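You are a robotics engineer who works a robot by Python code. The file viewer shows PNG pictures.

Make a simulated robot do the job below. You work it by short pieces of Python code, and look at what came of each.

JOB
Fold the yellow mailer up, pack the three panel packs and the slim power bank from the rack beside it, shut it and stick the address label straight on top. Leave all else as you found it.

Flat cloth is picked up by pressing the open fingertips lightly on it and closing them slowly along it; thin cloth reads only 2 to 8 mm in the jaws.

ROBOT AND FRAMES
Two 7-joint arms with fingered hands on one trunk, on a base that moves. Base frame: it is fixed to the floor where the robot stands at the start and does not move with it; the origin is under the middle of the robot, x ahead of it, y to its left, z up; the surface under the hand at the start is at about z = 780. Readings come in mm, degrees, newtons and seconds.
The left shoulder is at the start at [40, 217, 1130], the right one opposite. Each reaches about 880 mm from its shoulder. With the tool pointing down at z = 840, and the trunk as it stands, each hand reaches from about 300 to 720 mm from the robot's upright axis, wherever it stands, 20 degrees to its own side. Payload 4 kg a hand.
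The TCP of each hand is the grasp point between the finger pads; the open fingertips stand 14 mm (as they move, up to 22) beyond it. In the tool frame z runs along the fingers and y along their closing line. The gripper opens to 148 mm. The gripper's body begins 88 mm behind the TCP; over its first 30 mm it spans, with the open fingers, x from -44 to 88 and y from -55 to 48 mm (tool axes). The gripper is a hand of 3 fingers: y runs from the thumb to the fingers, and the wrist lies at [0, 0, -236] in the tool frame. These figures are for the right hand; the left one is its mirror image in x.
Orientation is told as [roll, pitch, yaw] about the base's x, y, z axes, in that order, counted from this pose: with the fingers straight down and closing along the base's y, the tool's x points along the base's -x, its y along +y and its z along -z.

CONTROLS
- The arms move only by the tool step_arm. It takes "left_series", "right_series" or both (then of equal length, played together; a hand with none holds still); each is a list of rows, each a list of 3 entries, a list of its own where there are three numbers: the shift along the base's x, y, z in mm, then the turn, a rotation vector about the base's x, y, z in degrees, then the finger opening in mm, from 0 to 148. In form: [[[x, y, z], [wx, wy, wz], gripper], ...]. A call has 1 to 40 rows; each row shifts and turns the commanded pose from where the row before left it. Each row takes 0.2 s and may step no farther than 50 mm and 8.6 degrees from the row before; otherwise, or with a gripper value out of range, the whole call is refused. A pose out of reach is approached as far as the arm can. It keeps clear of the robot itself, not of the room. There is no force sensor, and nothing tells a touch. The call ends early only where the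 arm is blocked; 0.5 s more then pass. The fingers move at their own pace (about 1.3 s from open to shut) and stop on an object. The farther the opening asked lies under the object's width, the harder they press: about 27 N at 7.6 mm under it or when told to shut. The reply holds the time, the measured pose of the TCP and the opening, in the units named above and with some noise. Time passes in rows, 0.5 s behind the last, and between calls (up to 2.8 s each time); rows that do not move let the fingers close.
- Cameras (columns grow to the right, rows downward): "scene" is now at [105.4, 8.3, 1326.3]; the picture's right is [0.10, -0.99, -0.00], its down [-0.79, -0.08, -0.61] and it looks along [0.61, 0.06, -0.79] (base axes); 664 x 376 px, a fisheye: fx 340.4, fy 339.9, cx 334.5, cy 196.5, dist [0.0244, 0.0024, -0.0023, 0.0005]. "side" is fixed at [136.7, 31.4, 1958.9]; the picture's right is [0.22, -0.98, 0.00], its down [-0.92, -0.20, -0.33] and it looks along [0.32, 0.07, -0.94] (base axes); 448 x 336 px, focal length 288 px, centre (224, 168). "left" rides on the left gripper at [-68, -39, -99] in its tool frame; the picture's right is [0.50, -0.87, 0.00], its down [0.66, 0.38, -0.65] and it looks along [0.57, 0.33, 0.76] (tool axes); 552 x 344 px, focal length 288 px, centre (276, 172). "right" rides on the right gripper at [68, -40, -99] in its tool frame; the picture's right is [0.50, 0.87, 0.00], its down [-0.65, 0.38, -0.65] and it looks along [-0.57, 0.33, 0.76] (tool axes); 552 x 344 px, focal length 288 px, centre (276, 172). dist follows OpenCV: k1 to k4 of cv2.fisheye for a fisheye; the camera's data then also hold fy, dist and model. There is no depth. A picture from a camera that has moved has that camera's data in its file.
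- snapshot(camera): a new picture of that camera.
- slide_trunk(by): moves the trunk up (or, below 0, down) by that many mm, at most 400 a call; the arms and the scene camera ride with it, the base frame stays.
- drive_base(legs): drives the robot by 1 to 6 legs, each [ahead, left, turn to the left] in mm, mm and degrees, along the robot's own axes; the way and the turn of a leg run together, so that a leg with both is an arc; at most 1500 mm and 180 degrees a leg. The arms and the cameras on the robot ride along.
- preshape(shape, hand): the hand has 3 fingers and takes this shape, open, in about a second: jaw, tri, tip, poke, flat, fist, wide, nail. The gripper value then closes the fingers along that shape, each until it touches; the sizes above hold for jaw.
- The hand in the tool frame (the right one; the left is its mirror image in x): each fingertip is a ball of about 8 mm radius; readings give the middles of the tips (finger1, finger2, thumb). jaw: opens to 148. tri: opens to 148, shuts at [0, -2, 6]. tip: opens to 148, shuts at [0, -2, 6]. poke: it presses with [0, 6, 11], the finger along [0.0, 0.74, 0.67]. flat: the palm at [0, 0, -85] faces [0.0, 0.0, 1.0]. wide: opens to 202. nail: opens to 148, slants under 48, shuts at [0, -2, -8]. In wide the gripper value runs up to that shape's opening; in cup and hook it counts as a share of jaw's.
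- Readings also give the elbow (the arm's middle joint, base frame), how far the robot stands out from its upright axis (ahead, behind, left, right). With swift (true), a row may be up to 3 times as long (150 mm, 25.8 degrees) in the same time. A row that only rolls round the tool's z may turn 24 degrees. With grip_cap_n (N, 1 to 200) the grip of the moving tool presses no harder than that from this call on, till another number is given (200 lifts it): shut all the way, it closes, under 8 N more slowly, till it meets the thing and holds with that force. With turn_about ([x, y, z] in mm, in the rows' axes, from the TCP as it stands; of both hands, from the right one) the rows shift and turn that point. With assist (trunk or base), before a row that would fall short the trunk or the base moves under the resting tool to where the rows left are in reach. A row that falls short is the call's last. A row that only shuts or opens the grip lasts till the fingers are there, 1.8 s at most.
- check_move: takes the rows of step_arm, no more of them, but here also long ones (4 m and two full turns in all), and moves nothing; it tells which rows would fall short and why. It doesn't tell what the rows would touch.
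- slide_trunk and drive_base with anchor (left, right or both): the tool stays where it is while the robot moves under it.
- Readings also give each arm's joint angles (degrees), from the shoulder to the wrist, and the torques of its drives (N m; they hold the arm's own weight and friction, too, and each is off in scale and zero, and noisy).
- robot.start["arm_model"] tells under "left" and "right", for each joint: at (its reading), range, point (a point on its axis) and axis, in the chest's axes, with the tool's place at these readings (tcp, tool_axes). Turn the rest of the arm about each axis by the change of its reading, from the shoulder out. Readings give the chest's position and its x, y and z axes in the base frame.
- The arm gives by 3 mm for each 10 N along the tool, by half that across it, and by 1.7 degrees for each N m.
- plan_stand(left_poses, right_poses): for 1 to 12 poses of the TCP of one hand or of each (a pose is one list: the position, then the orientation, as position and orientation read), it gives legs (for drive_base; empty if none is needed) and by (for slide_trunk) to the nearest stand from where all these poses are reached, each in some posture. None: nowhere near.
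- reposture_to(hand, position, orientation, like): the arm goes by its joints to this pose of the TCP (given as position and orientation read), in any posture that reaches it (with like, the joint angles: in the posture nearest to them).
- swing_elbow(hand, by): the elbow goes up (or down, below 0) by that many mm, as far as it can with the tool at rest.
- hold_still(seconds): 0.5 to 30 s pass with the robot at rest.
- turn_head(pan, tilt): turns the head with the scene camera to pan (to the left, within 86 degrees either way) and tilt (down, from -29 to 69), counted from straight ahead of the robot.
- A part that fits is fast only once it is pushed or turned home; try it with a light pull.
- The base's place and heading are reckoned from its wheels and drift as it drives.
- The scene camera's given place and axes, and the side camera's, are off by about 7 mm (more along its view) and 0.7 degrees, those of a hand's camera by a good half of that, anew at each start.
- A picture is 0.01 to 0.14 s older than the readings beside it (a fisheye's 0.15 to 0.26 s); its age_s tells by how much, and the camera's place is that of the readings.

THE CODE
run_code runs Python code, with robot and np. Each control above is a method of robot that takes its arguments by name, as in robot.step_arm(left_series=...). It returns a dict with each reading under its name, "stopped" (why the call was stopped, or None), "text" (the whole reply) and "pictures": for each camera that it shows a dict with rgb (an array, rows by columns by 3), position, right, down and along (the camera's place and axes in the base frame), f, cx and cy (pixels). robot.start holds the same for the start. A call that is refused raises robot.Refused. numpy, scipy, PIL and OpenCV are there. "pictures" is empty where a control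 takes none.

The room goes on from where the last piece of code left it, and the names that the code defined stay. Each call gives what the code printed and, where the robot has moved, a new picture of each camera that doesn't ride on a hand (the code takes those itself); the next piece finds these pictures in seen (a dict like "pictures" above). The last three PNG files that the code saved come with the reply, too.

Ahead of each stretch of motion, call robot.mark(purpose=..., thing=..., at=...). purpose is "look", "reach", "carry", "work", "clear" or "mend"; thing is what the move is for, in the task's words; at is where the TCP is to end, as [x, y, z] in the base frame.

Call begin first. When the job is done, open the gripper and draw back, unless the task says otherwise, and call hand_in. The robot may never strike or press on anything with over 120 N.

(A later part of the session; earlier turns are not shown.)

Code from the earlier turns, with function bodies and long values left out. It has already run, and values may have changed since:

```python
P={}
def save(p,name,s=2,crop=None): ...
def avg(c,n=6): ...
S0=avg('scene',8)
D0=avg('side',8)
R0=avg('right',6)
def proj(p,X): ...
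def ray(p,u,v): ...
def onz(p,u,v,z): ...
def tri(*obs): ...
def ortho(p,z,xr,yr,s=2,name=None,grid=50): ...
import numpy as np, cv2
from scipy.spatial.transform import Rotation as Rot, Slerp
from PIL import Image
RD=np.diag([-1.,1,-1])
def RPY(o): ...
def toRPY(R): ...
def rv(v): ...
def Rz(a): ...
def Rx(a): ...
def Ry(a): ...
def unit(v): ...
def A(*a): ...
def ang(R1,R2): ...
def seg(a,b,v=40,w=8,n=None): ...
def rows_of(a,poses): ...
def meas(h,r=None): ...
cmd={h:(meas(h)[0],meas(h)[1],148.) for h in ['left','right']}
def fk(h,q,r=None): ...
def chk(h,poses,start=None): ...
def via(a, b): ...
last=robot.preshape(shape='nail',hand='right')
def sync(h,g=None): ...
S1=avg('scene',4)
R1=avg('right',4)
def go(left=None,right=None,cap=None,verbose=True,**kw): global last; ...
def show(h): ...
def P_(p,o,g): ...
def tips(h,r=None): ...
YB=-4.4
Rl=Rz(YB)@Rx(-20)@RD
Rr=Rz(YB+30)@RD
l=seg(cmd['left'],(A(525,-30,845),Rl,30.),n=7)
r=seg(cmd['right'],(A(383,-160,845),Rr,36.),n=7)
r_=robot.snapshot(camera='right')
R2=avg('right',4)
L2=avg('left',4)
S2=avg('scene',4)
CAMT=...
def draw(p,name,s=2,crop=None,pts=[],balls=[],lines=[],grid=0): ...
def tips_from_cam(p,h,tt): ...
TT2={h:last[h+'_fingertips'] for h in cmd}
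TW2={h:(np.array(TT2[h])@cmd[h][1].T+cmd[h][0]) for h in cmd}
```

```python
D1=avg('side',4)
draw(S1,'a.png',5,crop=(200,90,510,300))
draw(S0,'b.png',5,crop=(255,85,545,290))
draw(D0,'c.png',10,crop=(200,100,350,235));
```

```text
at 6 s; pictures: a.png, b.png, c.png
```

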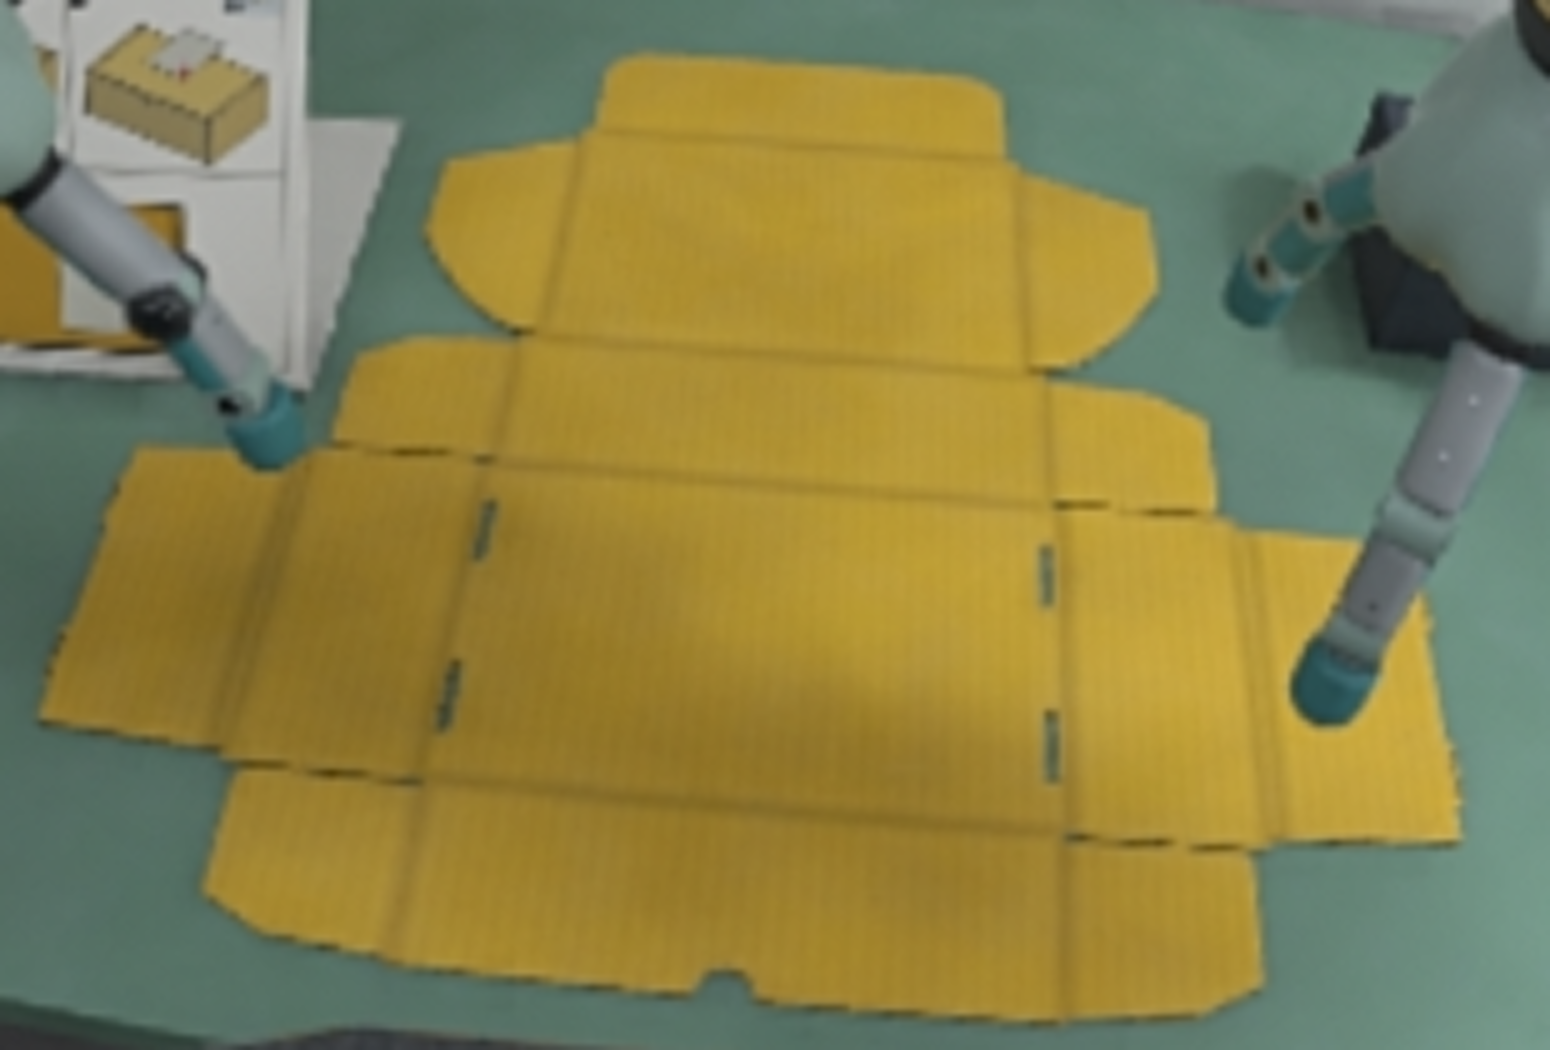

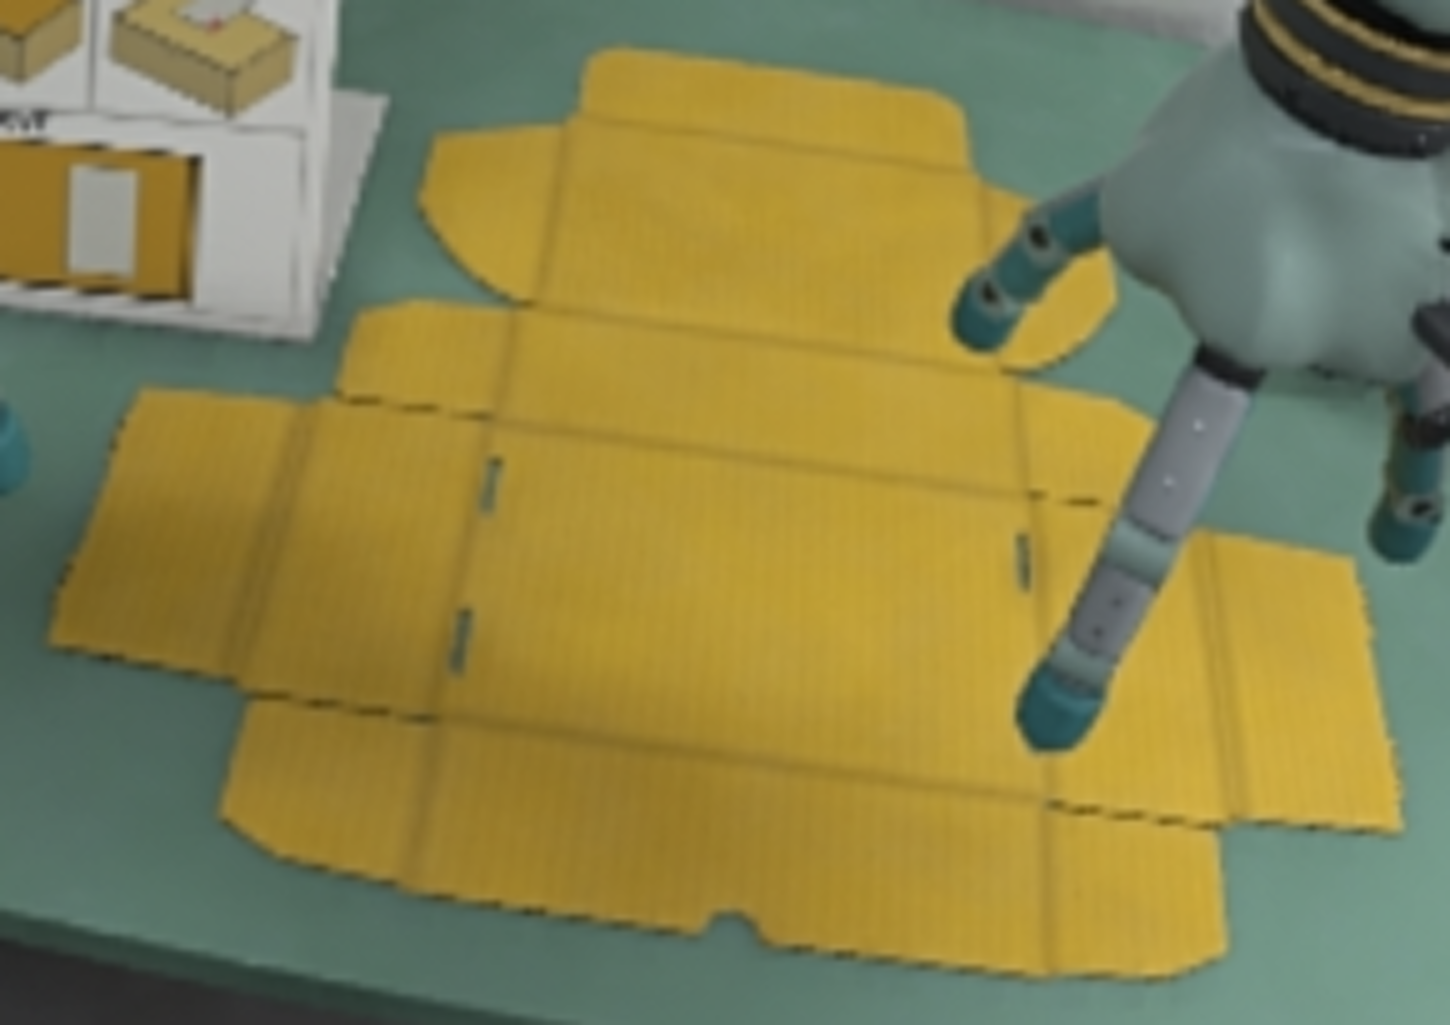

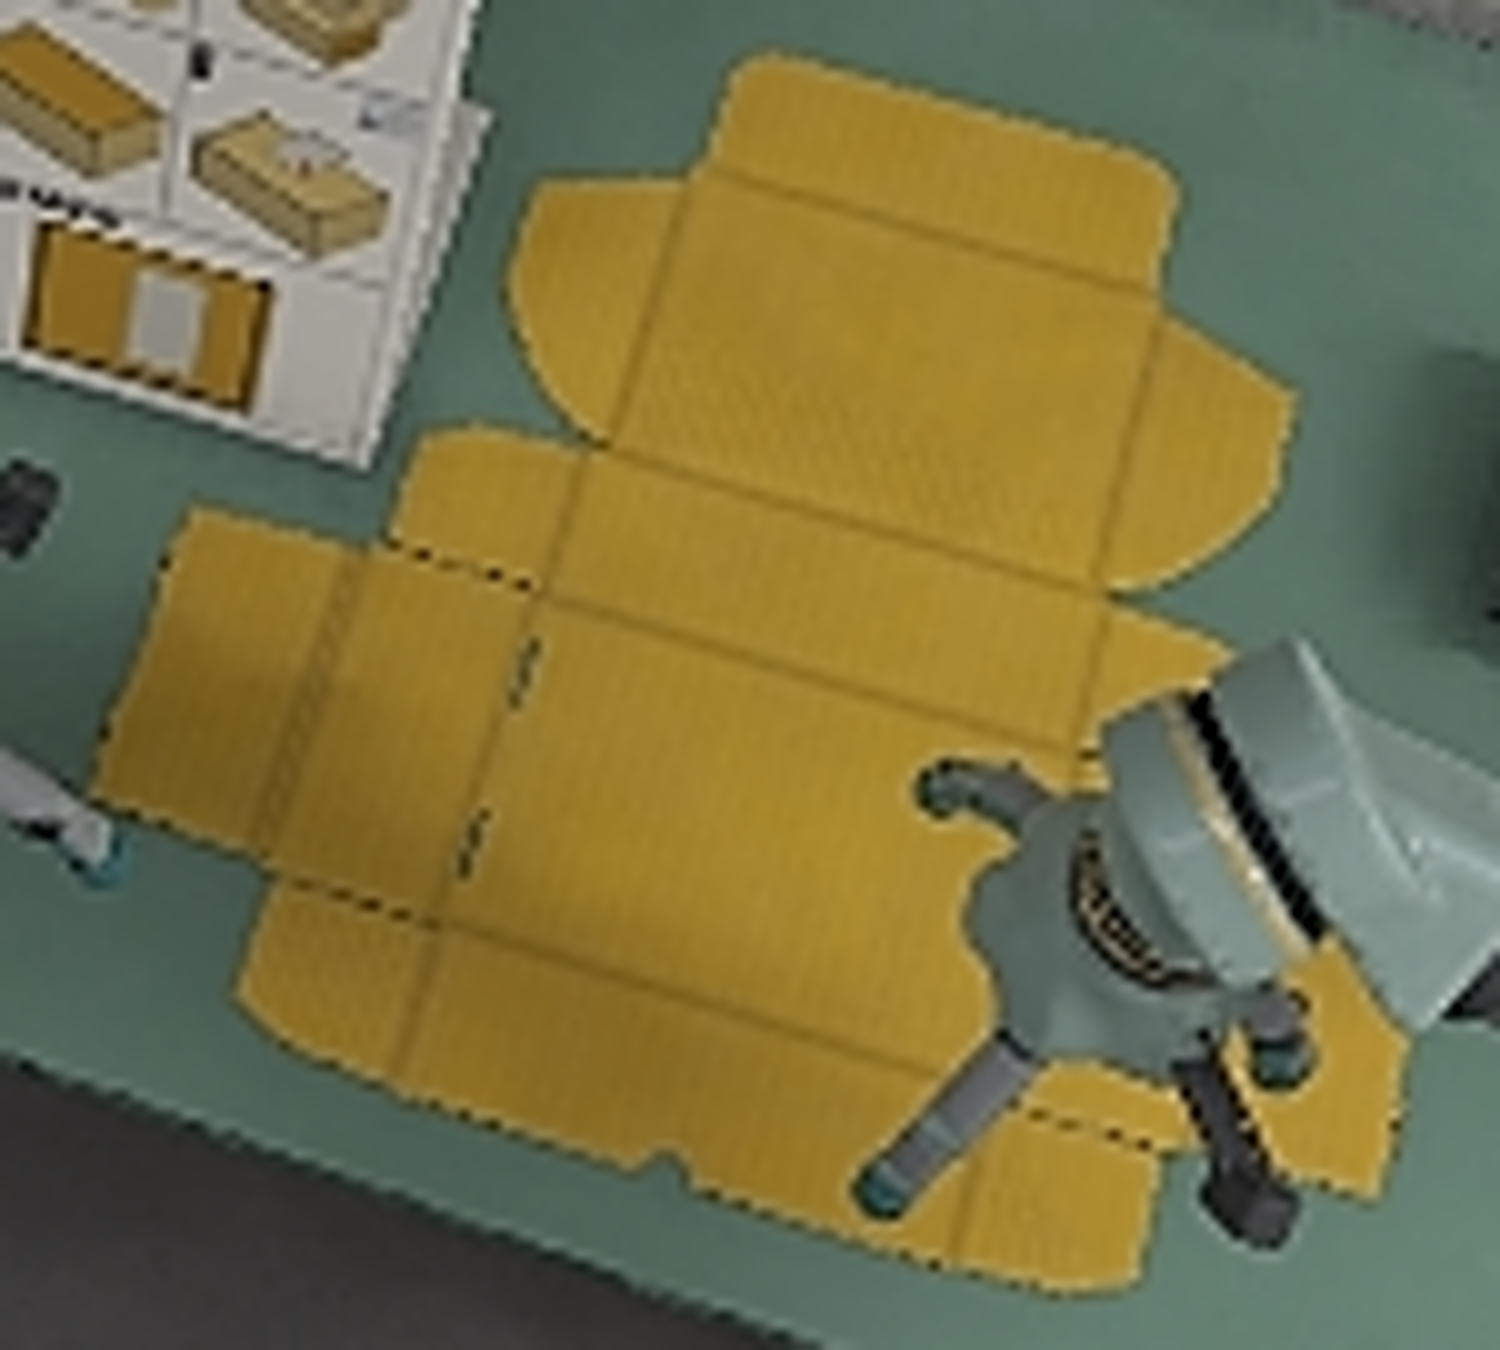

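```python
from scipy.optimize import least_squares
def cc(d,s,x0=0,y0=0): return {k:(v[0]/s+x0,v[1]/s+y0) for k,v in d.items()}
OBS=[]
OBS.append(('right',0,R0,cc({'sFoR':(708,146),'sFiR':(665,218),'cFR':(730,75),'sBiR':(602,326),'sBoR':(570,379),'cBR':(535,411),'sFoL':(1166,460),'sFiL':(1115,502),'cFL':(1217,430),'sBiL':(1035,570),'sBoL':(993,603),'cBL':(968,632),'iBL':(1183,727),'nR':(1140,80),'nL':(1187,126),'eBR':(324,422)},3)))
OBS.append(('right',1,R1,cc({'sFoR':(675,147),'sFiR':(642,192),'cFR':(696,102),'sBiR':(591,259),'sBoR':(566,293),'cBR':(539,314),'sFoL':(945,321),'sFiL':(907,348),'sBiL':(848,394),'sBoL':(816,416),'cBL':(800,436),'iBR':(304,191),'eBR':(408,328),'dR':(361,448)},2)))
OBS.append(('right',1,R2,cc({'sFoR':(419,251),'sFiR':(313,318),'cFR':(488,175),'sFoL':(914,792),'cFL':(979,777),'sBiL':(722,850),'sBoL':(658,868),'cBL':(620,887),'iFL':(1099,948),'eFL':(1192,828)},3)))
OBS.append(('left',1,L2,cc({'sBoL':(321,228),'cBL':(178,115),'sFiL':(630,549),'sFoL':(711,633),'cFL':(745,697),'sFoR':(1529,66),'cFR':(1547,142),'eFL':(649,940)},3)))
OBS.append(('scene',1,S1,cc({'sBoL':(490,500),'sBiL':(480,560),'sFiL':(455,660),'sFoL':(442,732),'sBoR':(1046,546),'sBiR':(1048,605),'sFiR':(1051,710),'sFoR':(1052,782),'iBL':(137,449),'iFL':(39,719),'iFR':(1460,840),'eFL':(202,888),'eFR':(1264,988),'eBR':(1207,417),'eBL':(359,354),'dL':(447,160),'dR':(1147,210),'nL':(694,993),'nR':(755,998),'cFR':(1068,836),'cBR':(1055,504),'cBL':(493,460),'cFL':(420,782)},5,200,90)))
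OBS.append(('scene',0,S0,cc({'sBoL':(496,457),'sBiL':(486,514),'sFiL':(466,608),'sFoL':(455,674),'sBoR':(1021,533),'sBiR':(1025,590),'iBL':(143,387),'iFL':(49,643),'iFR':(1404,830),'iBR':(1354,558),'eFL':(219,816),'eFR':(1227,954),'eBL':(358,314),'dL':(436,135),'cFR':(1046,804),'cBL':(492,417),'cFL':(435,719)},5,255,85)))
OBS.append(('side',2,D0,cc({'sBoL':(535,640),'sBiL':(515,708),'sFiL':(483,811),'sFoL':(462,880),'iBL':(192,508),'iFL':(92,803),'iFR':(1378,1200),'eFL':(235,995),'eFR':(1137,1283),'dL':(540,181),'dR':(1298,395),'cFL':(438,925),'cBL':(540,590),'eBL':(420,438)},10,200,100)))
TIPOBS=[('right',R2,tips_from_cam(R2,'right',TT2['right']),[(1030/3,400/3),(849/3,612/3),(676/3,398/3)],3),
        ('left',L2,tips_from_cam(L2,'left',TT2['left']),[(668/3,378/3),(818/3,567/3),(962/3,372/3)],3),
        ('scene',S2,list(TW2['left'])+[TW2['right'][1]],[(230+486/6,150+226/6),(230+468/6,150+336/6),(230+592/6,150+263/6),(230+888/6,150+634/6)],0.7)]
def corr(p,c):
    q=dict(p); M=np.array([p['right'],p['down'],p['along']]).T
    u,_,vt=np.linalg.svd(M); M=u@vt
    q['position']=np.asarray(p['position'])+M@c[:3]; M2=M@rv(c[3:6])
    q['right'],q['down'],q['along']=M2.T; return q
cams=['right','left','scene','side']
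g0=dict(so=55,si=25,ys=112,cx=76,cy=116,ix=72,iy=268,eFx=133,eBx=133,ey=186,dx=280,dy=175,nx=148,ny=10)
def feat(k,g):
    s=1 if k[-1]=='L' else -1; k=k[:-1]
    x,y={'sBo':(g['so'],g['ys']),'sBi':(g['si'],g['ys']),'sFi':(-g['si'],g['ys']),'sFo':(-g['so'],g['ys']),'cB':(g['cx'],g['cy']),'cF':(-g['cx'],g['cy']),'iB':(g['ix'],g['iy']),'iF':(-g['ix'],g['iy']),'eF':(-g['eFx'],g['ey']),'eB':(g['eBx'],g['ey']),'d':(g['dx'],g['dy']),'n':(-g['nx'],g['ny'])}[k]
    return A(x,s*y,0)
def unpack(x):
    C={c:x[6*i:6*i+6] for i,c in enumerate(cams)}; return C,x[24:28],x[28:31],dict(zip(g0,x[31:31+len(g0)])),x[31+len(g0):].reshape(-1,3)
def resid(x,det=False):
    C,b,od,g,pn=unpack(x); out=[]
    for i,(c,st,p,ob) in enumerate(OBS):
        q=corr(p,C[c]); q['position']=q['position']+pn[i]; e=[]
        for k,uv in ob.items():
            X=Rz(b[3])@feat(k,g)+b[:3]
            if st==0: X=Rz(od[2])@X+[od[0],od[1],0]
            e.append(proj(q,X)-uv)
        out+=list(np.ravel(e)/(0.6 if c in('right','left') else 0.4))
        if det: print(c,np.round(np.sqrt(np.mean(np.square(e))),2),np.round(np.abs(e).max(),2))
    for c,p,Xs,uvs,sg in TIPOBS:
        q=corr(p,C[c]); e=[proj(q,X)-uv for X,uv in zip(Xs,uvs)]; out+=list(np.ravel(e)/sg)
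        if det: print('tips',c,np.round(e,1).tolist())
    for c in cams: out+=list(C[c]/(A(3,3,4,.4,.4,.4) if c in('right','left') else A(5,5,8,.6,.6,.6)))
    out+=list(od/A(3,3,.2))+list(pn.ravel()/0.9)+[(b[2]-781.5)/4]
    return np.array(out)
x0=np.r_[np.zeros(24),512,-105,782,-4.4,0,0,0,list(g0.values()),np.zeros(3*len(OBS))]
sol=least_squares(resid,x0,loss='soft_l1'); C,b,od,g,pn=unpack(sol.x); resid(sol.x,True)
print({k:np.round(v,2) for k,v in C.items()}); print(b,od,{k:round(v,1) for k,v in g.items()})
print('sd',np.sqrt(np.diag(np.linalg.inv(sol.jac.T@sol.jac)))[24:28])
```

```text
right 0.38 1.25
right 0.46 0.9
right 0.37 0.71
left 0.4 1.18
scene 0.31 0.88
scene 0.23 0.47
side 0.18 0.44
tips right [[0.0, -0.1], [-0.3, -1.7], [0.3, -2.2]]
tips left [[0.8, 0.0], [0.3, -0.4], [1.6, 1.7]]
tips scene [[0.0, 0.9], [0.0, -0.7], [-1.6, -0.2], [-0.2, -2.3]]
{'right': array([-2.92,  5.32, -1.67, -0.29,  0.03,  0.06]), 'left': array([1.09, 1.38, 7.46, 0.58, 0.23, 0.01]), 'scene': array([ 1.93,  1.74, -5.37,  0.09,  0.29,  0.69]), 'side': array([ 0.08,  0.24,  2.7 , -0.09, -0.45, -0.22])}
[ 516.10855036 -101.29970092  783.12142241   -5.16523368] [-0.81604409 -0.48778238 -0.01513464] {'so': np.float64(56.0), 'si': np.float64(25.4), 'ys': np.float64(114.7), 'cx': np.float64(78.7), 'cy': np.float64(119.3), 'ix': np.float64(70.7), 'iy': np.float64(276.4), 'eFx': np.float64(134.5), 'eBx': np.float64(134.1), 'ey': np.float64(190.3), 'dx': np.float64(272.9), 'dy': np.float64(175.9), 'nx': np.float64(151.9), 'ny': np.float64(11.1)}
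sd [0.98454886 0.78516398 1.31630182 0.19925224]
at 6 s; pictures: none, as the robot has not moved
```

```python
CAL=C
def shot(c,n=3):
    ims=[];pos=[];ax=[]
    for i in range(n):
        p=robot.snapshot(camera=c)['pictures'][c]; ims.append(p['rgb'].astype(np.float32)); pos.append(p['position']); ax.append([p['right'],p['down'],p['along']])
    p=dict(p); p['rgb']=np.clip(np.mean(ims,0),0,255).astype(np.uint8); p['position']=np.mean(pos,0); p['right'],p['down'],p['along']=np.mean(ax,0)
    q=corr(p,CAL[c]); q['raw']=p; q['cam']=c; return q
BX=dict(o=b[:3].copy(),yaw=b[3])
def W(x,y=None,z=None):
    v=np.asarray(x,float) if y is None else A(x,y,z)
    return v@Rz(BX['yaw']).T+BX['o']
def Bf(X): return (np.asarray(X,float)-BX['o'])@Rz(BX['yaw'])
def orthoB(p,z,xr,yr,s=2,name=None,grid=20):
    xs=np.arange(xr[1],xr[0],-1/s); ys=np.arange(yr[1],yr[0],-1/s)
    XX,YY=np.meshgrid(xs,ys,indexing='ij')
    uv=proj(p,W(np.stack([XX,YY,np.full_like(XX,z)],-1))).astype(np.float32)
    im=cv2.remap(np.asarray(p['rgb']),uv[...,0]-0.5,uv[...,1]-0.5,cv2.INTER_CUBIC)
    if grid:
        for x in range(int(np.ceil(xr[0]/grid))*grid,xr[1],grid):
            r=int((xr[1]-x)*s); cv2.putText(im,str(x),(2,r+4),0,0.4,(255,0,0),1)
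            for y in range(int(np.ceil(yr[0]/grid))*grid,yr[1],grid):
                c=int((yr[1]-y)*s); cv2.drawMarker(im,(c,r),(255,0,0),cv2.MARKER_CROSS,4,1)
        for y in range(int(np.ceil(yr[0]/grid))*grid,yr[1],grid):
            c=int((yr[1]-y)*s); cv2.putText(im,str(y),(c-15,14),0,0.4,(255,0,0),1)
    if name: Image.fromarray(im).save(name)
    return im
orthoB(corr(R1,C['right']),0,(-170,390),(-300,60),2.6,'a.png')
orthoB(corr(L2,C['left']),0,(-170,120),(40,240),4.5,'b.png');
```

```text
at 6 s; pictures: a.png, b.png
```

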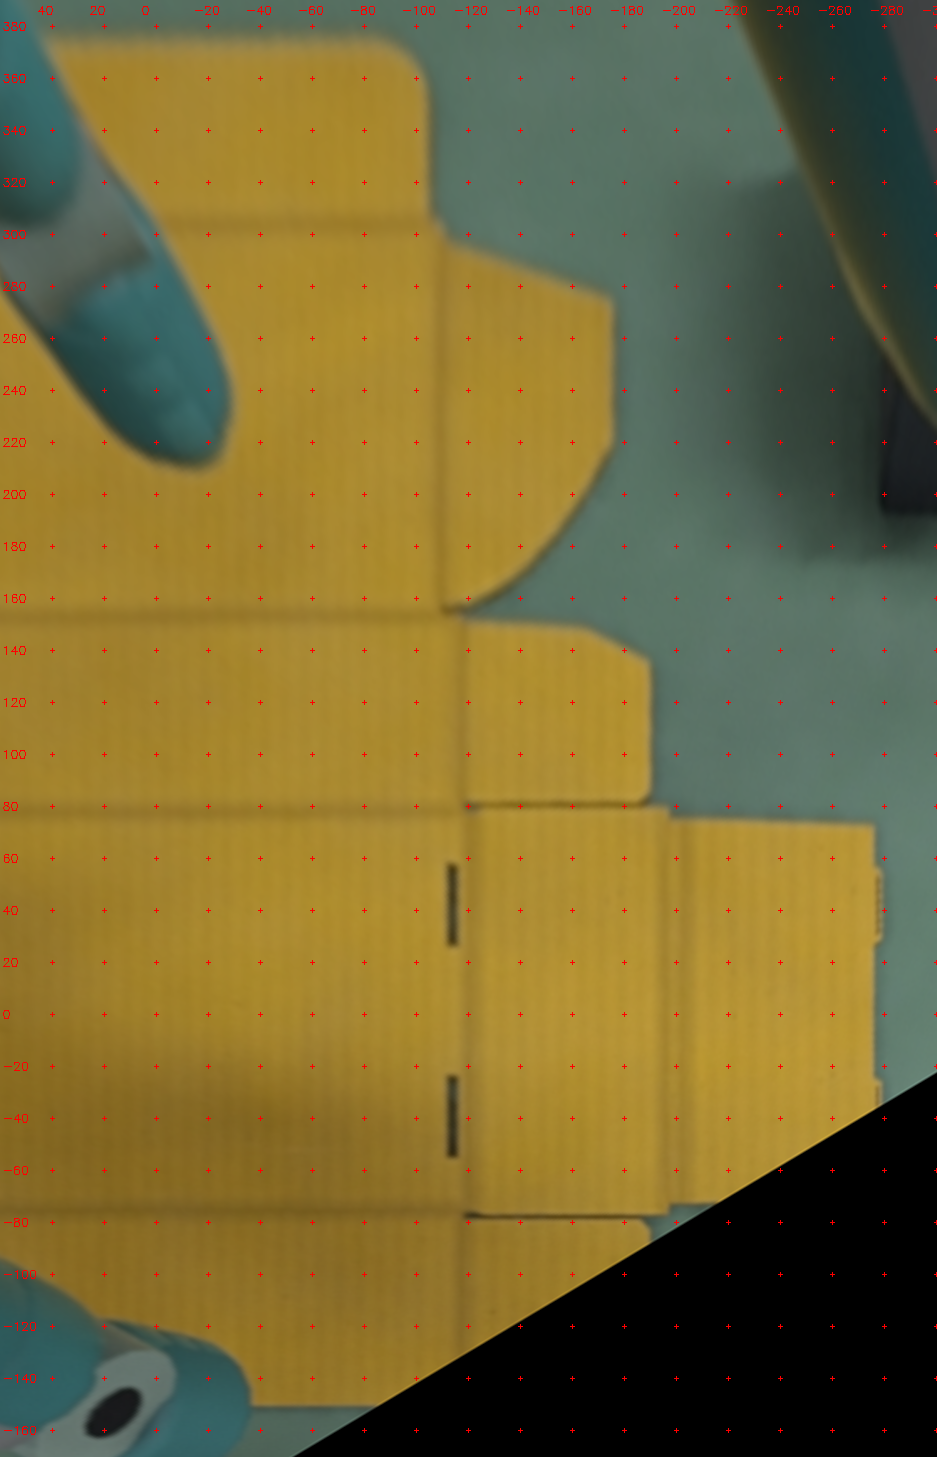

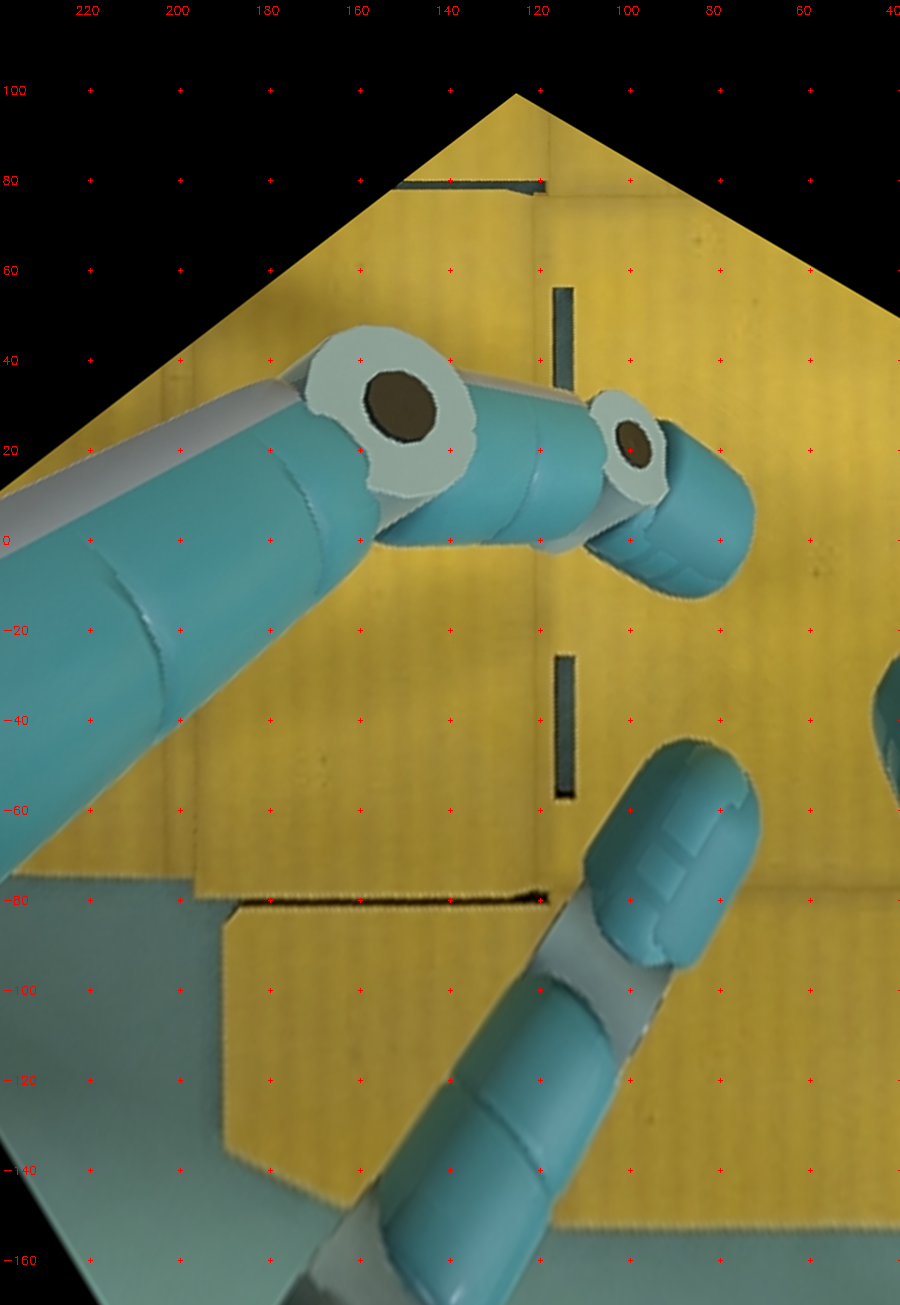

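```python
def toolcam(h):
    c,r_,d_,a_=CAMT[h]; return corr(dict(position=c,right=r_,down=d_,along=a_,f=287.7,cx=276.,cy=172.),CAL[h])
def onplane(p,u,v,n,d0):
    d=ray(p,u,v); o=p['position']; n=np.asarray(n,float); return o+d*(d0-o@n)/(d@n)
tc=toolcam('right')
for nm,uv,off in [('nail36 PIP',(247/3,395/3),12),('nail36 DIP',(527/3,305/3),9.5),('open PIP',(118/2,260/2),12),('open DIP',(144/2,113/2),9.5)]:
    print(nm,np.round(onplane(tc,*uv,[1,0,0],off),1))
tl=toolcam('left')
for nm,uv,off in [('jaw30 PIP',(1367/3,450/3),-12),('jaw30 DIP',(1046/3,380/3),-9.5)]:
    print(nm,np.round(onplane(tl,*uv,[1,0,0],off),1))
print('nail thumb outline',[np.round(onplane(tc,u/3,v/3,[1,0,0],0),1).tolist() for u,v in [(592,287),(700,318),(733,355),(738,405),(712,452),(670,466),(550,440)]])
print('jaw thumb outline',[np.round(onplane(tl,u/3,v/3,[1,0,0],0),1).tolist() for u,v in [(1090,330),(995,295),(940,307),(908,350),(912,405),(990,470)]])
# ---- blank model
def mir(Pts): return [(x,-y) for x,y in Pts]
PAN={}
PAN['base']=(None,None,None,[(77,121.3),(77,-121.3),(-77,-121.3),(-77,121.3)])
PAN['F']=('base',(-77,0),(0,1,0),[(-77,118),(-152,118),(-152,11),(-143,6),(-143,-6),(-152,-11),(-152,-118),(-77,-118)])
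PAN['B']=('base',(77,0),(0,-1,0),[(77,118),(152,118),(152,-118),(77,-118)])
PAN['lid']=('B',(152,0),(0,-1,0),[(152,109.5),(303,109.5),(303,-109.5),(152,-109.5)])
PAN['T']=('lid',(303,0),(0,-1,0),[(303,105),(356,105),(369,100),(374,87),(374,-87),(369,-100),(356,-105),(303,-105)])
for s,n in ((1,'L'),(-1,'R')):
    f=(lambda q:q) if s>0 else mir
    PAN['eF'+n]=('F',(0,118*s),(s,0,0),f([(-80.5,118),(-80.5,187),(-84,190),(-135,190),(-148.5,163),(-150,118)]))
    PAN['eB'+n]=('B',(0,118*s),(s,0,0),f([(80.5,118),(80.5,187),(84,190),(135,190),(148.5,163),(150,118)]))
    PAN['d'+n]=('lid',(0,109.5*s),(s,0,0),f([(155,109.5),(157,122),(172,143),(195,162),(219,176),(274,176),(298,109.5)]))
    PAN['o'+n]=('base',(0,121.3*s),(s,0,0),f([(78.5,121.3),(78.5,196.5),(-78.5,196.5),(-78.5,121.3)]))
    PAN['r'+n]=('o'+n,(0,196.5*s),(s,0,0),f([(74.5,196.5),(74.5,203.5),(-74.5,203.5),(-74.5,196.5)]))
    PAN['i'+n]=('r'+n,(0,203.5*s),(s,0,0),f([(74.5,203.5),(71.5,276),(55,276),(55,279),(27,279),(27,276),(-27,276),(-27,279),(-55,279),(-55,276),(-71.5,276),(-74.5,203.5)]))
ANG={k:0. for k in PAN}
def panT(k,an):
    par,pt,ax,_=PAN[k]
    if par is None: return np.eye(3),np.zeros(3)
    R,t=panT(par,an); Ri=rv(np.array(ax,float)*an.get(k,0)); p=A(pt[0],pt[1],-0.8)
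    return R@Ri,R@(p-Ri@p)+t
def pp(k,x,y,z=0,**an):
    R,t=panT(k,{**ANG,**an}); return R@A(x,y,z)+t
def model(an=None,keys=None):
    an={**ANG,**(an or {})}; out=[]
    for k in (keys or PAN):
        R,t=panT(k,an); Q=np.array([(x,y,0) for x,y in PAN[k][3]+PAN[k][3][:1]],float); out.append(W(Q@R.T+t))
    return out
draw(corr(S2,CAL['scene']),'a.png',3,crop=(180,80,520,320),lines=model());
```

```text
nail36 PIP [ 12.  -60.6 -49.7]
nail36 DIP [  9.5 -47.1 -18.4]
open PIP [ 12.  -64.2 -51.8]
open DIP [  9.5 -77.  -19.8]
jaw30 PIP [-12.  -52.3 -44.6]
jaw30 DIP [ -9.5 -33.3 -16. ]
nail thumb outline [[0.0, -41.9, 7.8], [0.0, -26.2, 13.5], [0.0, -20.2, 7.8], [0.0, -18.3, -3.9], [0.0, -20.9, -16.4], [0.0, -25.7, -22.4], [0.0, -39.4, -26.5]]
jaw thumb outline [[0.0, -39.8, 4.3], [0.0, -30.1, 24.1], [0.0, -21.6, 28.7], [0.0, -15.5, 20.8], [-0.0, -14.9, 6.2], [0.0, -23.2, -14.1]]
at 6 s; pictures: a.png
```

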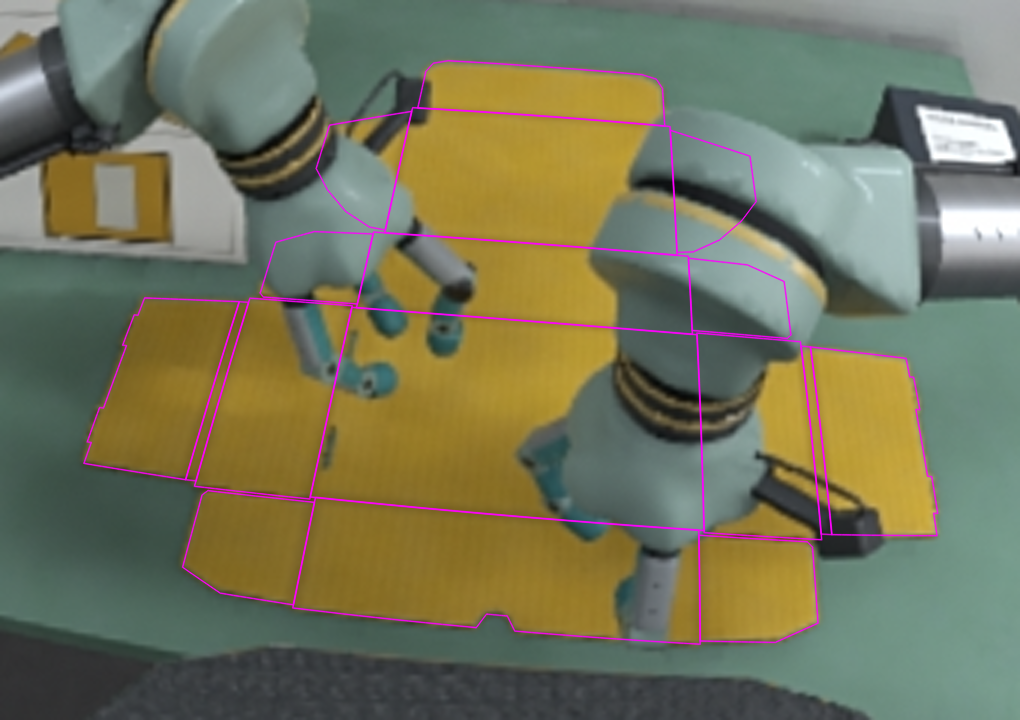

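```python
def tipT(h,i,g,shape):
    r=g/2+8.5; z=-8.4 if (shape=='nail' and g<48) else 6.2
    sx=1 if h=='right' else -1
    return [A(sx*r*.866,r*.5,z),A(-sx*r*.866,r*.5,z),A(0,-r,z)][i]
def at_tip(Xw,R,tt,g): return (np.asarray(Xw,float)-R@tt,R,float(g))
def RB(): return Rz(BX['yaw'])
Rl=RB()@Rx(-20)@RD
ltt=(tipT('left',0,30,'jaw')+tipT('left',1,30,'jaw'))/2
Rr=RB()@Ry(-6)@Rz(30)@RD
rtt=tipT('right',0,36,'nail')
print(Rr@rtt,Rr@tipT('right',2,36,'nail'))
robot.mark(purpose='reach',thing='yellow mailer front wall',at=list(at_tip(W(-169,-60,6),Rr,rtt,36)[0]))
l1=at_tip(W(20,85,18),Rl,ltt,30); l2=at_tip(W(20,85,7),Rl,ltt,30)
r1=at_tip(W(-169,-60,20),Rr,rtt,36); r2=at_tip(W(-169,-60,9),Rr,rtt,36)
go(seg(cmd['left'],l1,n=2)+seg(l1,l2,n=3),seg(cmd['right'],r1,n=2)+seg(r1,r2,n=3))
print(Bf(tips('left')).round(1),Bf(tips('right')).round(1)); print(last['left_joint torques'],last['right_joint torques'])
R3=shot('right');L3=shot('left')
draw(R3,'a.png',2.5,lines=model(keys=['F','base']),balls=tips('right')); draw(L3,'b.png',2.5,lines=model(keys=['F','base']),balls=tips('left'));
```

```text
[-27.12167459   2.45201126   5.58404059] [ 10.18331137 -23.96377099   9.73898606]
left t 6.9 pos [542.1 -26.8 802.6] err [-0.8  0.5  2.6] rpy [-20.0, 0.1, -4.9] dang 0.3 gap 29.1 tips [[-19.7, 11.7, 6.9], [20.0, 11.6, 6.2], [-0.3, -23.2, 6.1]] q [66.3, 33.3, -73.3, 98.9, -127.6, 93.7, -57.7]
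right t 6.9 pos [ 369.1 -147.1  786.9] err [-0.4  1.2  0.4] rpy [-2.9, -5.0, 25.1] dang 0.3 gap 36.6 tips [[23.1, 13.0, -9.3], [-23.5, 13.3, -8.3], [0.1, -26.0, -8.3]] q [72.5, 21.3, -94.6, 131.1, -154.0, 116.3, 131.8]
[[38.8 85.3  9. ]
 [-0.9 85.2  9.7]
 [19.6 52.7 21.7]] [[-169.6  -59.2   10.4]
 [-129.5  -35.5   13.4]
 [-130.2  -81.4   13.3]]
[15.2, 1.23, 6.67, 1.92, 0.05, 0.02, 0.0] [12.49, -0.09, 5.58, 2.06, -0.21, -0.02, -0.06]
at 7 s; pictures: scene, side, a.png, b.png
```

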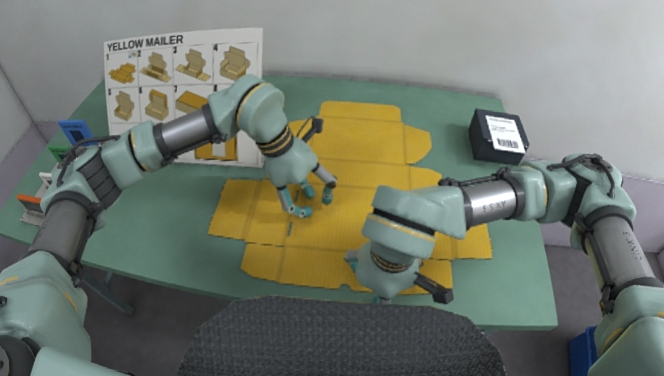

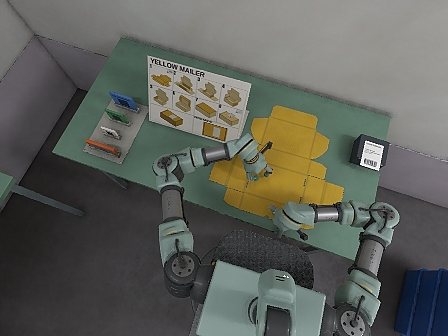

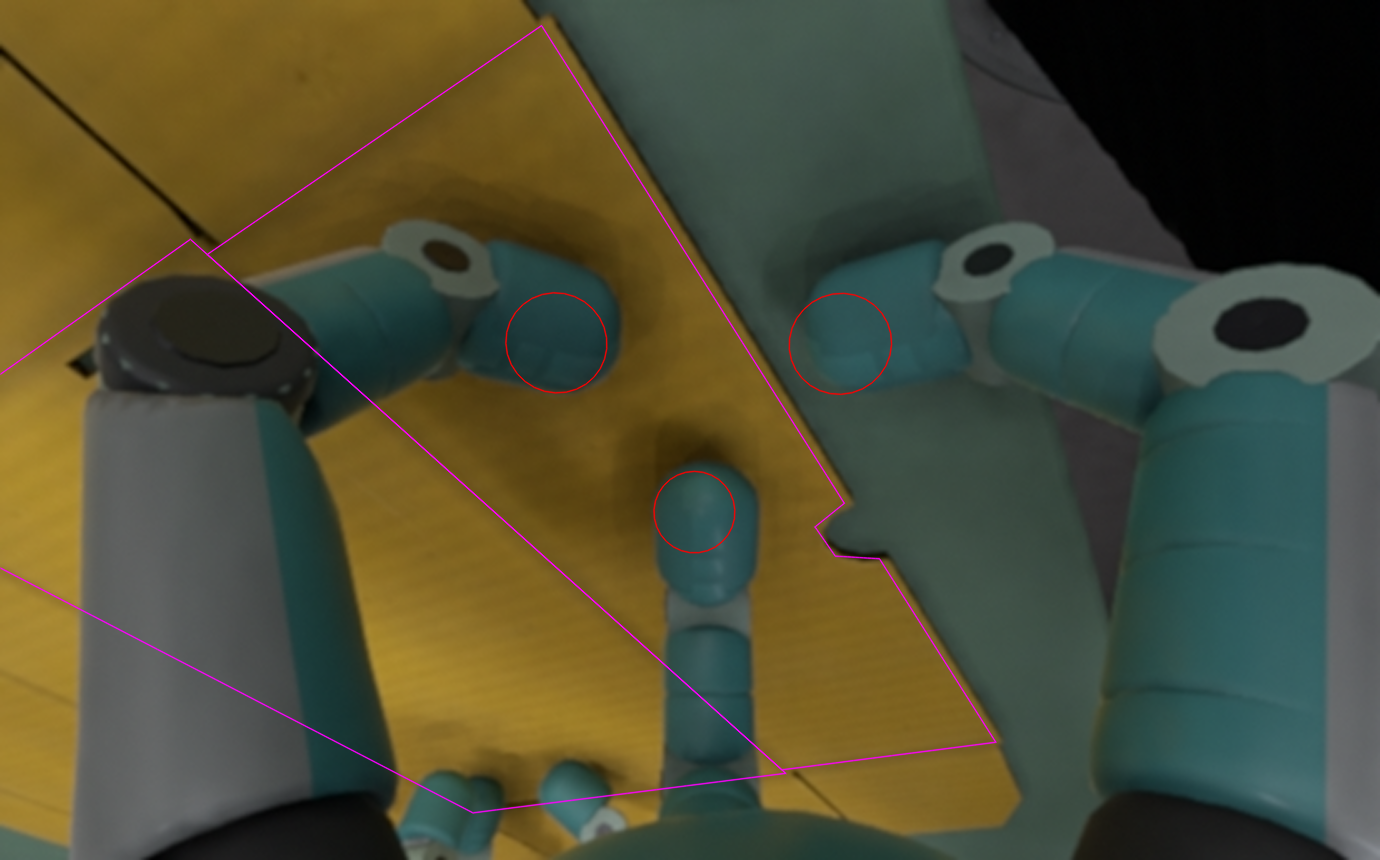

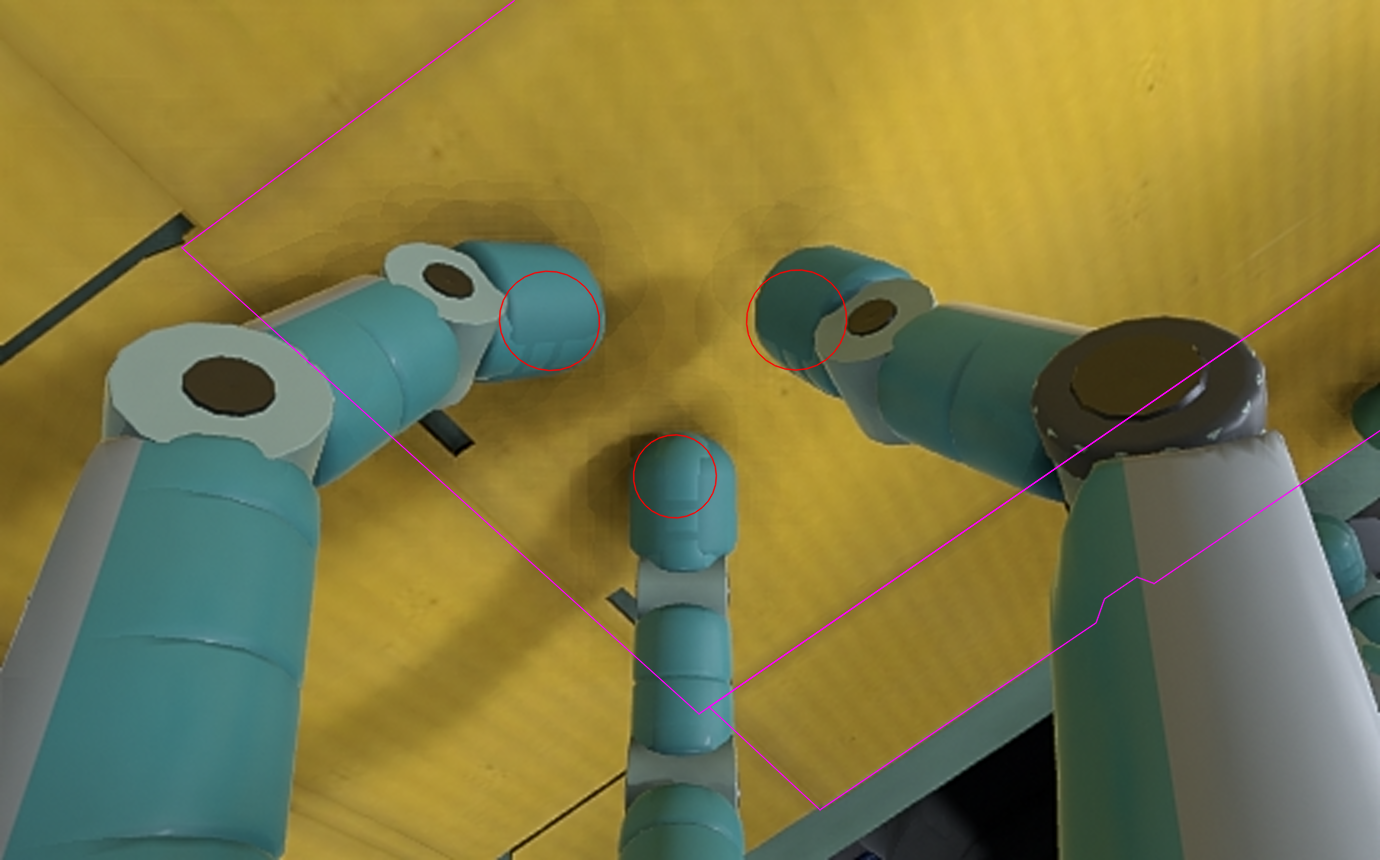

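```python
for i in range(4):
    p=robot.snapshot(camera='left')['pictures']['left']; print(p['position'],p['along'])
def tcp_from_cam(p,h):
    c,r_,d_,a_=CAMT[h]; M=np.array([r_,d_,a_]).T; u,_,vt=np.linalg.svd(np.array([p['right'],p['down'],p['along']]).T@np.linalg.inv(M)); R=u@vt
    return np.asarray(p['position'])-R@c,R
for h,p,pl in [('left',L3['raw'],cmd['left']),('right',R3['raw'],cmd['right'])]:
    t,R=tcp_from_cam(p,h); print(h,t-pl[0],Rot.from_matrix(R@pl[1].T).as_rotvec(degrees=True))
print(tcp_from_cam(L2,'left')[0]-A(525,-30,845),tcp_from_cam(R2,'right')[0]-A(383,-160,845))
print(tcp_from_cam(P['left'],'left')[0]-robot.start['left_position'],tcp_from_cam(P['right'],'right')[0]-robot.start['right_position'])
```

```text
[609.8 -37.3 909.2] [-0.5616  0.098  -0.8216]
[609.8 -37.3 909.2] [-0.5616  0.098  -0.8216]
[609.8 -37.3 909.2] [-0.5616  0.098  -0.8216]
[609.8 -37.3 909.2] [-0.5616  0.098  -0.8216]
left [-0.80598103 -1.21790356  3.01635603] [0.04731029 0.12177436 0.19863495]
right [-4.01617223  0.35103946  0.97572834] [0.06222259 0.17132312 0.11139765]
[-1.44788942 -1.01386443  1.643418  ] [-3.1942044  -0.80801961  0.0539402 ]
[-1.01884252  0.34347767  0.05141947] [-3.55802539  0.13164063 -0.32704598]
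at 7 s; pictures: none, as the robot has not moved
```

```python
for i in range(2):
    last=robot.hold_still(seconds=0.5)
    for h in ['left','right']:
        p=robot.snapshot(camera=h)['pictures'][h]; t,R=tcp_from_cam(p,h)
        print(h,np.round(meas(h)[0]-cmd[h][0],1),np.round(t-cmd[h][0],1),p['position'],last[h+'_joint torques'],last[h+'_joint angles'])
```

```text
left [-1.   0.4  2.6] [-1.  -1.4  3. ] [609.6 -37.5 909.2] [15.43, 1.17, 6.05, 2.11, 0.17, -0.08, 0.08] [66.3, 33.3, -73.2, 98.9, -127.6, 93.8, -57.7]
right [-0.3  1.4  0.7] [-3.9  0.5  1.2] [ 311.  -212.   882.2] [12.68, 0.22, 5.37, 2.05, -0.15, -0.01, -0.13] [72.5, 21.3, -94.6, 131.1, -154.0, 116.2, 131.8]
left [-1.   0.3  2.6] [-1.  -1.4  3. ] [609.6 -37.5 909.2] [15.57, 1.75, 6.43, 1.87, 0.26, 0.01, 0.05] [66.3, 33.3, -73.3, 98.9, -127.6, 93.7, -57.7]
right [-0.3  1.4  0.7] [-3.9  0.5  1.2] [ 311.  -212.   882.2] [12.98, -0.01, 5.63, 2.27, -0.14, 0.04, -0.12] [72.5, 21.3, -94.6, 131.1, -154.0, 116.2, 131.8]
at 8 s; pictures: scene, side
```

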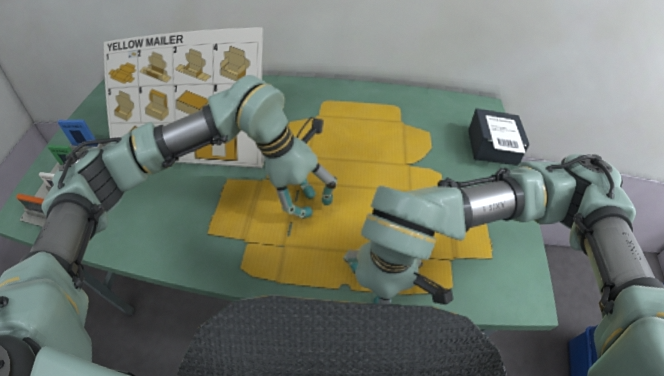

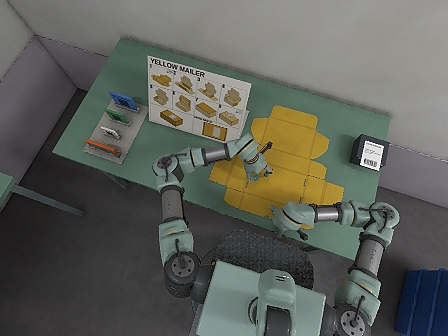

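```python
CAMT['right']=(A(71.3,-39.9,-98.8),)+CAMT['right'][1:]; CAMT['left']=(A(-67.6,-39.9,-99.2),)+CAMT['left'][1:]
TIPOBS[0]=('right',R2,tips_from_cam(R2,'right',TT2['right']))+TIPOBS[0][3:]
TIPOBS[1]=('left',L2,tips_from_cam(L2,'left',TT2['left']))+TIPOBS[1][3:]
OBS.append(('right',1,R3['raw'],cc({'cFR':(212,243),'nR':(853,503),'nL':(889,556),'cFL':(793,772),'eFL':(1003,826),'sFoR':(0,0)},2.5))); del OBS[-1][3]['sFoR']
OBS.append(('left',1,L3['raw'],cc({'cBL':(188,218),'sBiL':(466,449),'sFiL':(617,594)},2.5)))
x0=np.r_[sol.x,np.zeros(6)]
sol=least_squares(resid,x0,loss='soft_l1'); C,b,od,g,pn=unpack(sol.x); resid(sol.x,True)
print({k:np.round(v,2) for k,v in C.items()}); print(b,pn.round(1).tolist())
CAL=C; BX=dict(o=b[:3].copy(),yaw=b[3])
def camerr(h):
    p=robot.snapshot(camera=h)['pictures'][h]; t,R=tcp_from_cam(p,h); return np.round(t-cmd[h][0],1)
def shift(h,d,g=None,R=None):
    c=cmd[h]; return (c[0]+np.asarray(d,float),c[1] if R is None else R,c[2] if g is None else float(g))
print(camerr('left'),camerr('right'))
go(seg(cmd['left'],shift('left',[0,0,-1.5]),n=2),seg(cmd['right'],shift('right',[0,0,-3]),n=2))
print(camerr('left'),camerr('right'));print(Bf(tips('left')).round(1),Bf(tips('right')).round(1)); print(last['left_joint torques'],last['right_joint torques'])
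```

```text
right 0.4 1.09
right 0.48 1.02
right 0.33 0.62
left 0.41 1.24
scene 0.3 0.87
scene 0.22 0.41
side 0.18 0.45
right 0.38 1.0
left 0.56 0.98
tips right [[-1.4, 1.8], [-1.0, -0.6], [0.1, -0.2]]
tips left [[0.9, -0.3], [0.2, -0.8], [1.4, 1.5]]
tips scene [[0.0, 1.3], [0.0, -0.4], [-1.7, 0.2], [-0.3, -1.8]]
{'right': array([-4.54,  7.15, -1.17, -0.21,  0.11,  0.09]), 'left': array([-0.1 ,  1.45,  7.38,  0.57,  0.34, -0.02]), 'scene': array([ 2.13,  1.16, -5.06,  0.1 ,  0.28,  0.66]), 'side': array([ 0.18, -0.05,  2.96, -0.07, -0.45, -0.25])}
[ 516.87903756 -101.21494544  783.75349343   -5.12661088] [[0.2, 0.7, 0.3], [-1.9, 0.2, 0.0], [0.1, 0.2, 0.6], [0.5, -0.3, 0.2], [-0.2, -0.5, -0.0], [-0.1, -0.6, -0.0], [0.0, -0.0, -0.0], [0.8, -0.7, -0.8], [-0.2, 1.3, -0.5]]
[-0.6 -0.7  2.5] [-0.9  1.8  1.7]
left t 8.9 pos [541.6 -27.4 802.6] err [-1.3 -0.1  4.1] rpy [-20.0, 0.0, -4.8] dang 0.4 gap 30.7 tips [[-19.7, 11.7, 6.9], [19.3, 11.4, 4.6], [-0.3, -23.2, 6.1]] q [66.2, 33.4, -73.3, 98.8, -127.6, 93.6, -57.8]
right t 8.9 pos [ 368.5 -147.8  784.4] err [-1.   0.5  0.9] rpy [-3.0, -5.1, 25.1] dang 0.2 gap 36.6 tips [[23.1, 13.0, -9.3], [-23.5, 13.3, -8.3], [0.1, -26.0, -8.3]] q [72.1, 21.4, -94.8, 131.0, -154.4, 115.9, 131.7]
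[-1.4 -0.4  2.7] [-0.1  0.7  0.8]
[[37.7 84.5  8.4]
 [-1.3 84.8 10.6]
 [18.5 51.8 21. ]] [[-170.9  -60.     7.2]
 [-130.9  -36.4   10.3]
 [-131.6  -82.2   10.2]]
[14.31, 1.35, 5.37, 1.24, 0.03, -0.1, 0.0] [12.68, 1.01, 5.26, 1.83, -0.22, 0.04, -0.15]
at 9 s; pictures: scene, side
```

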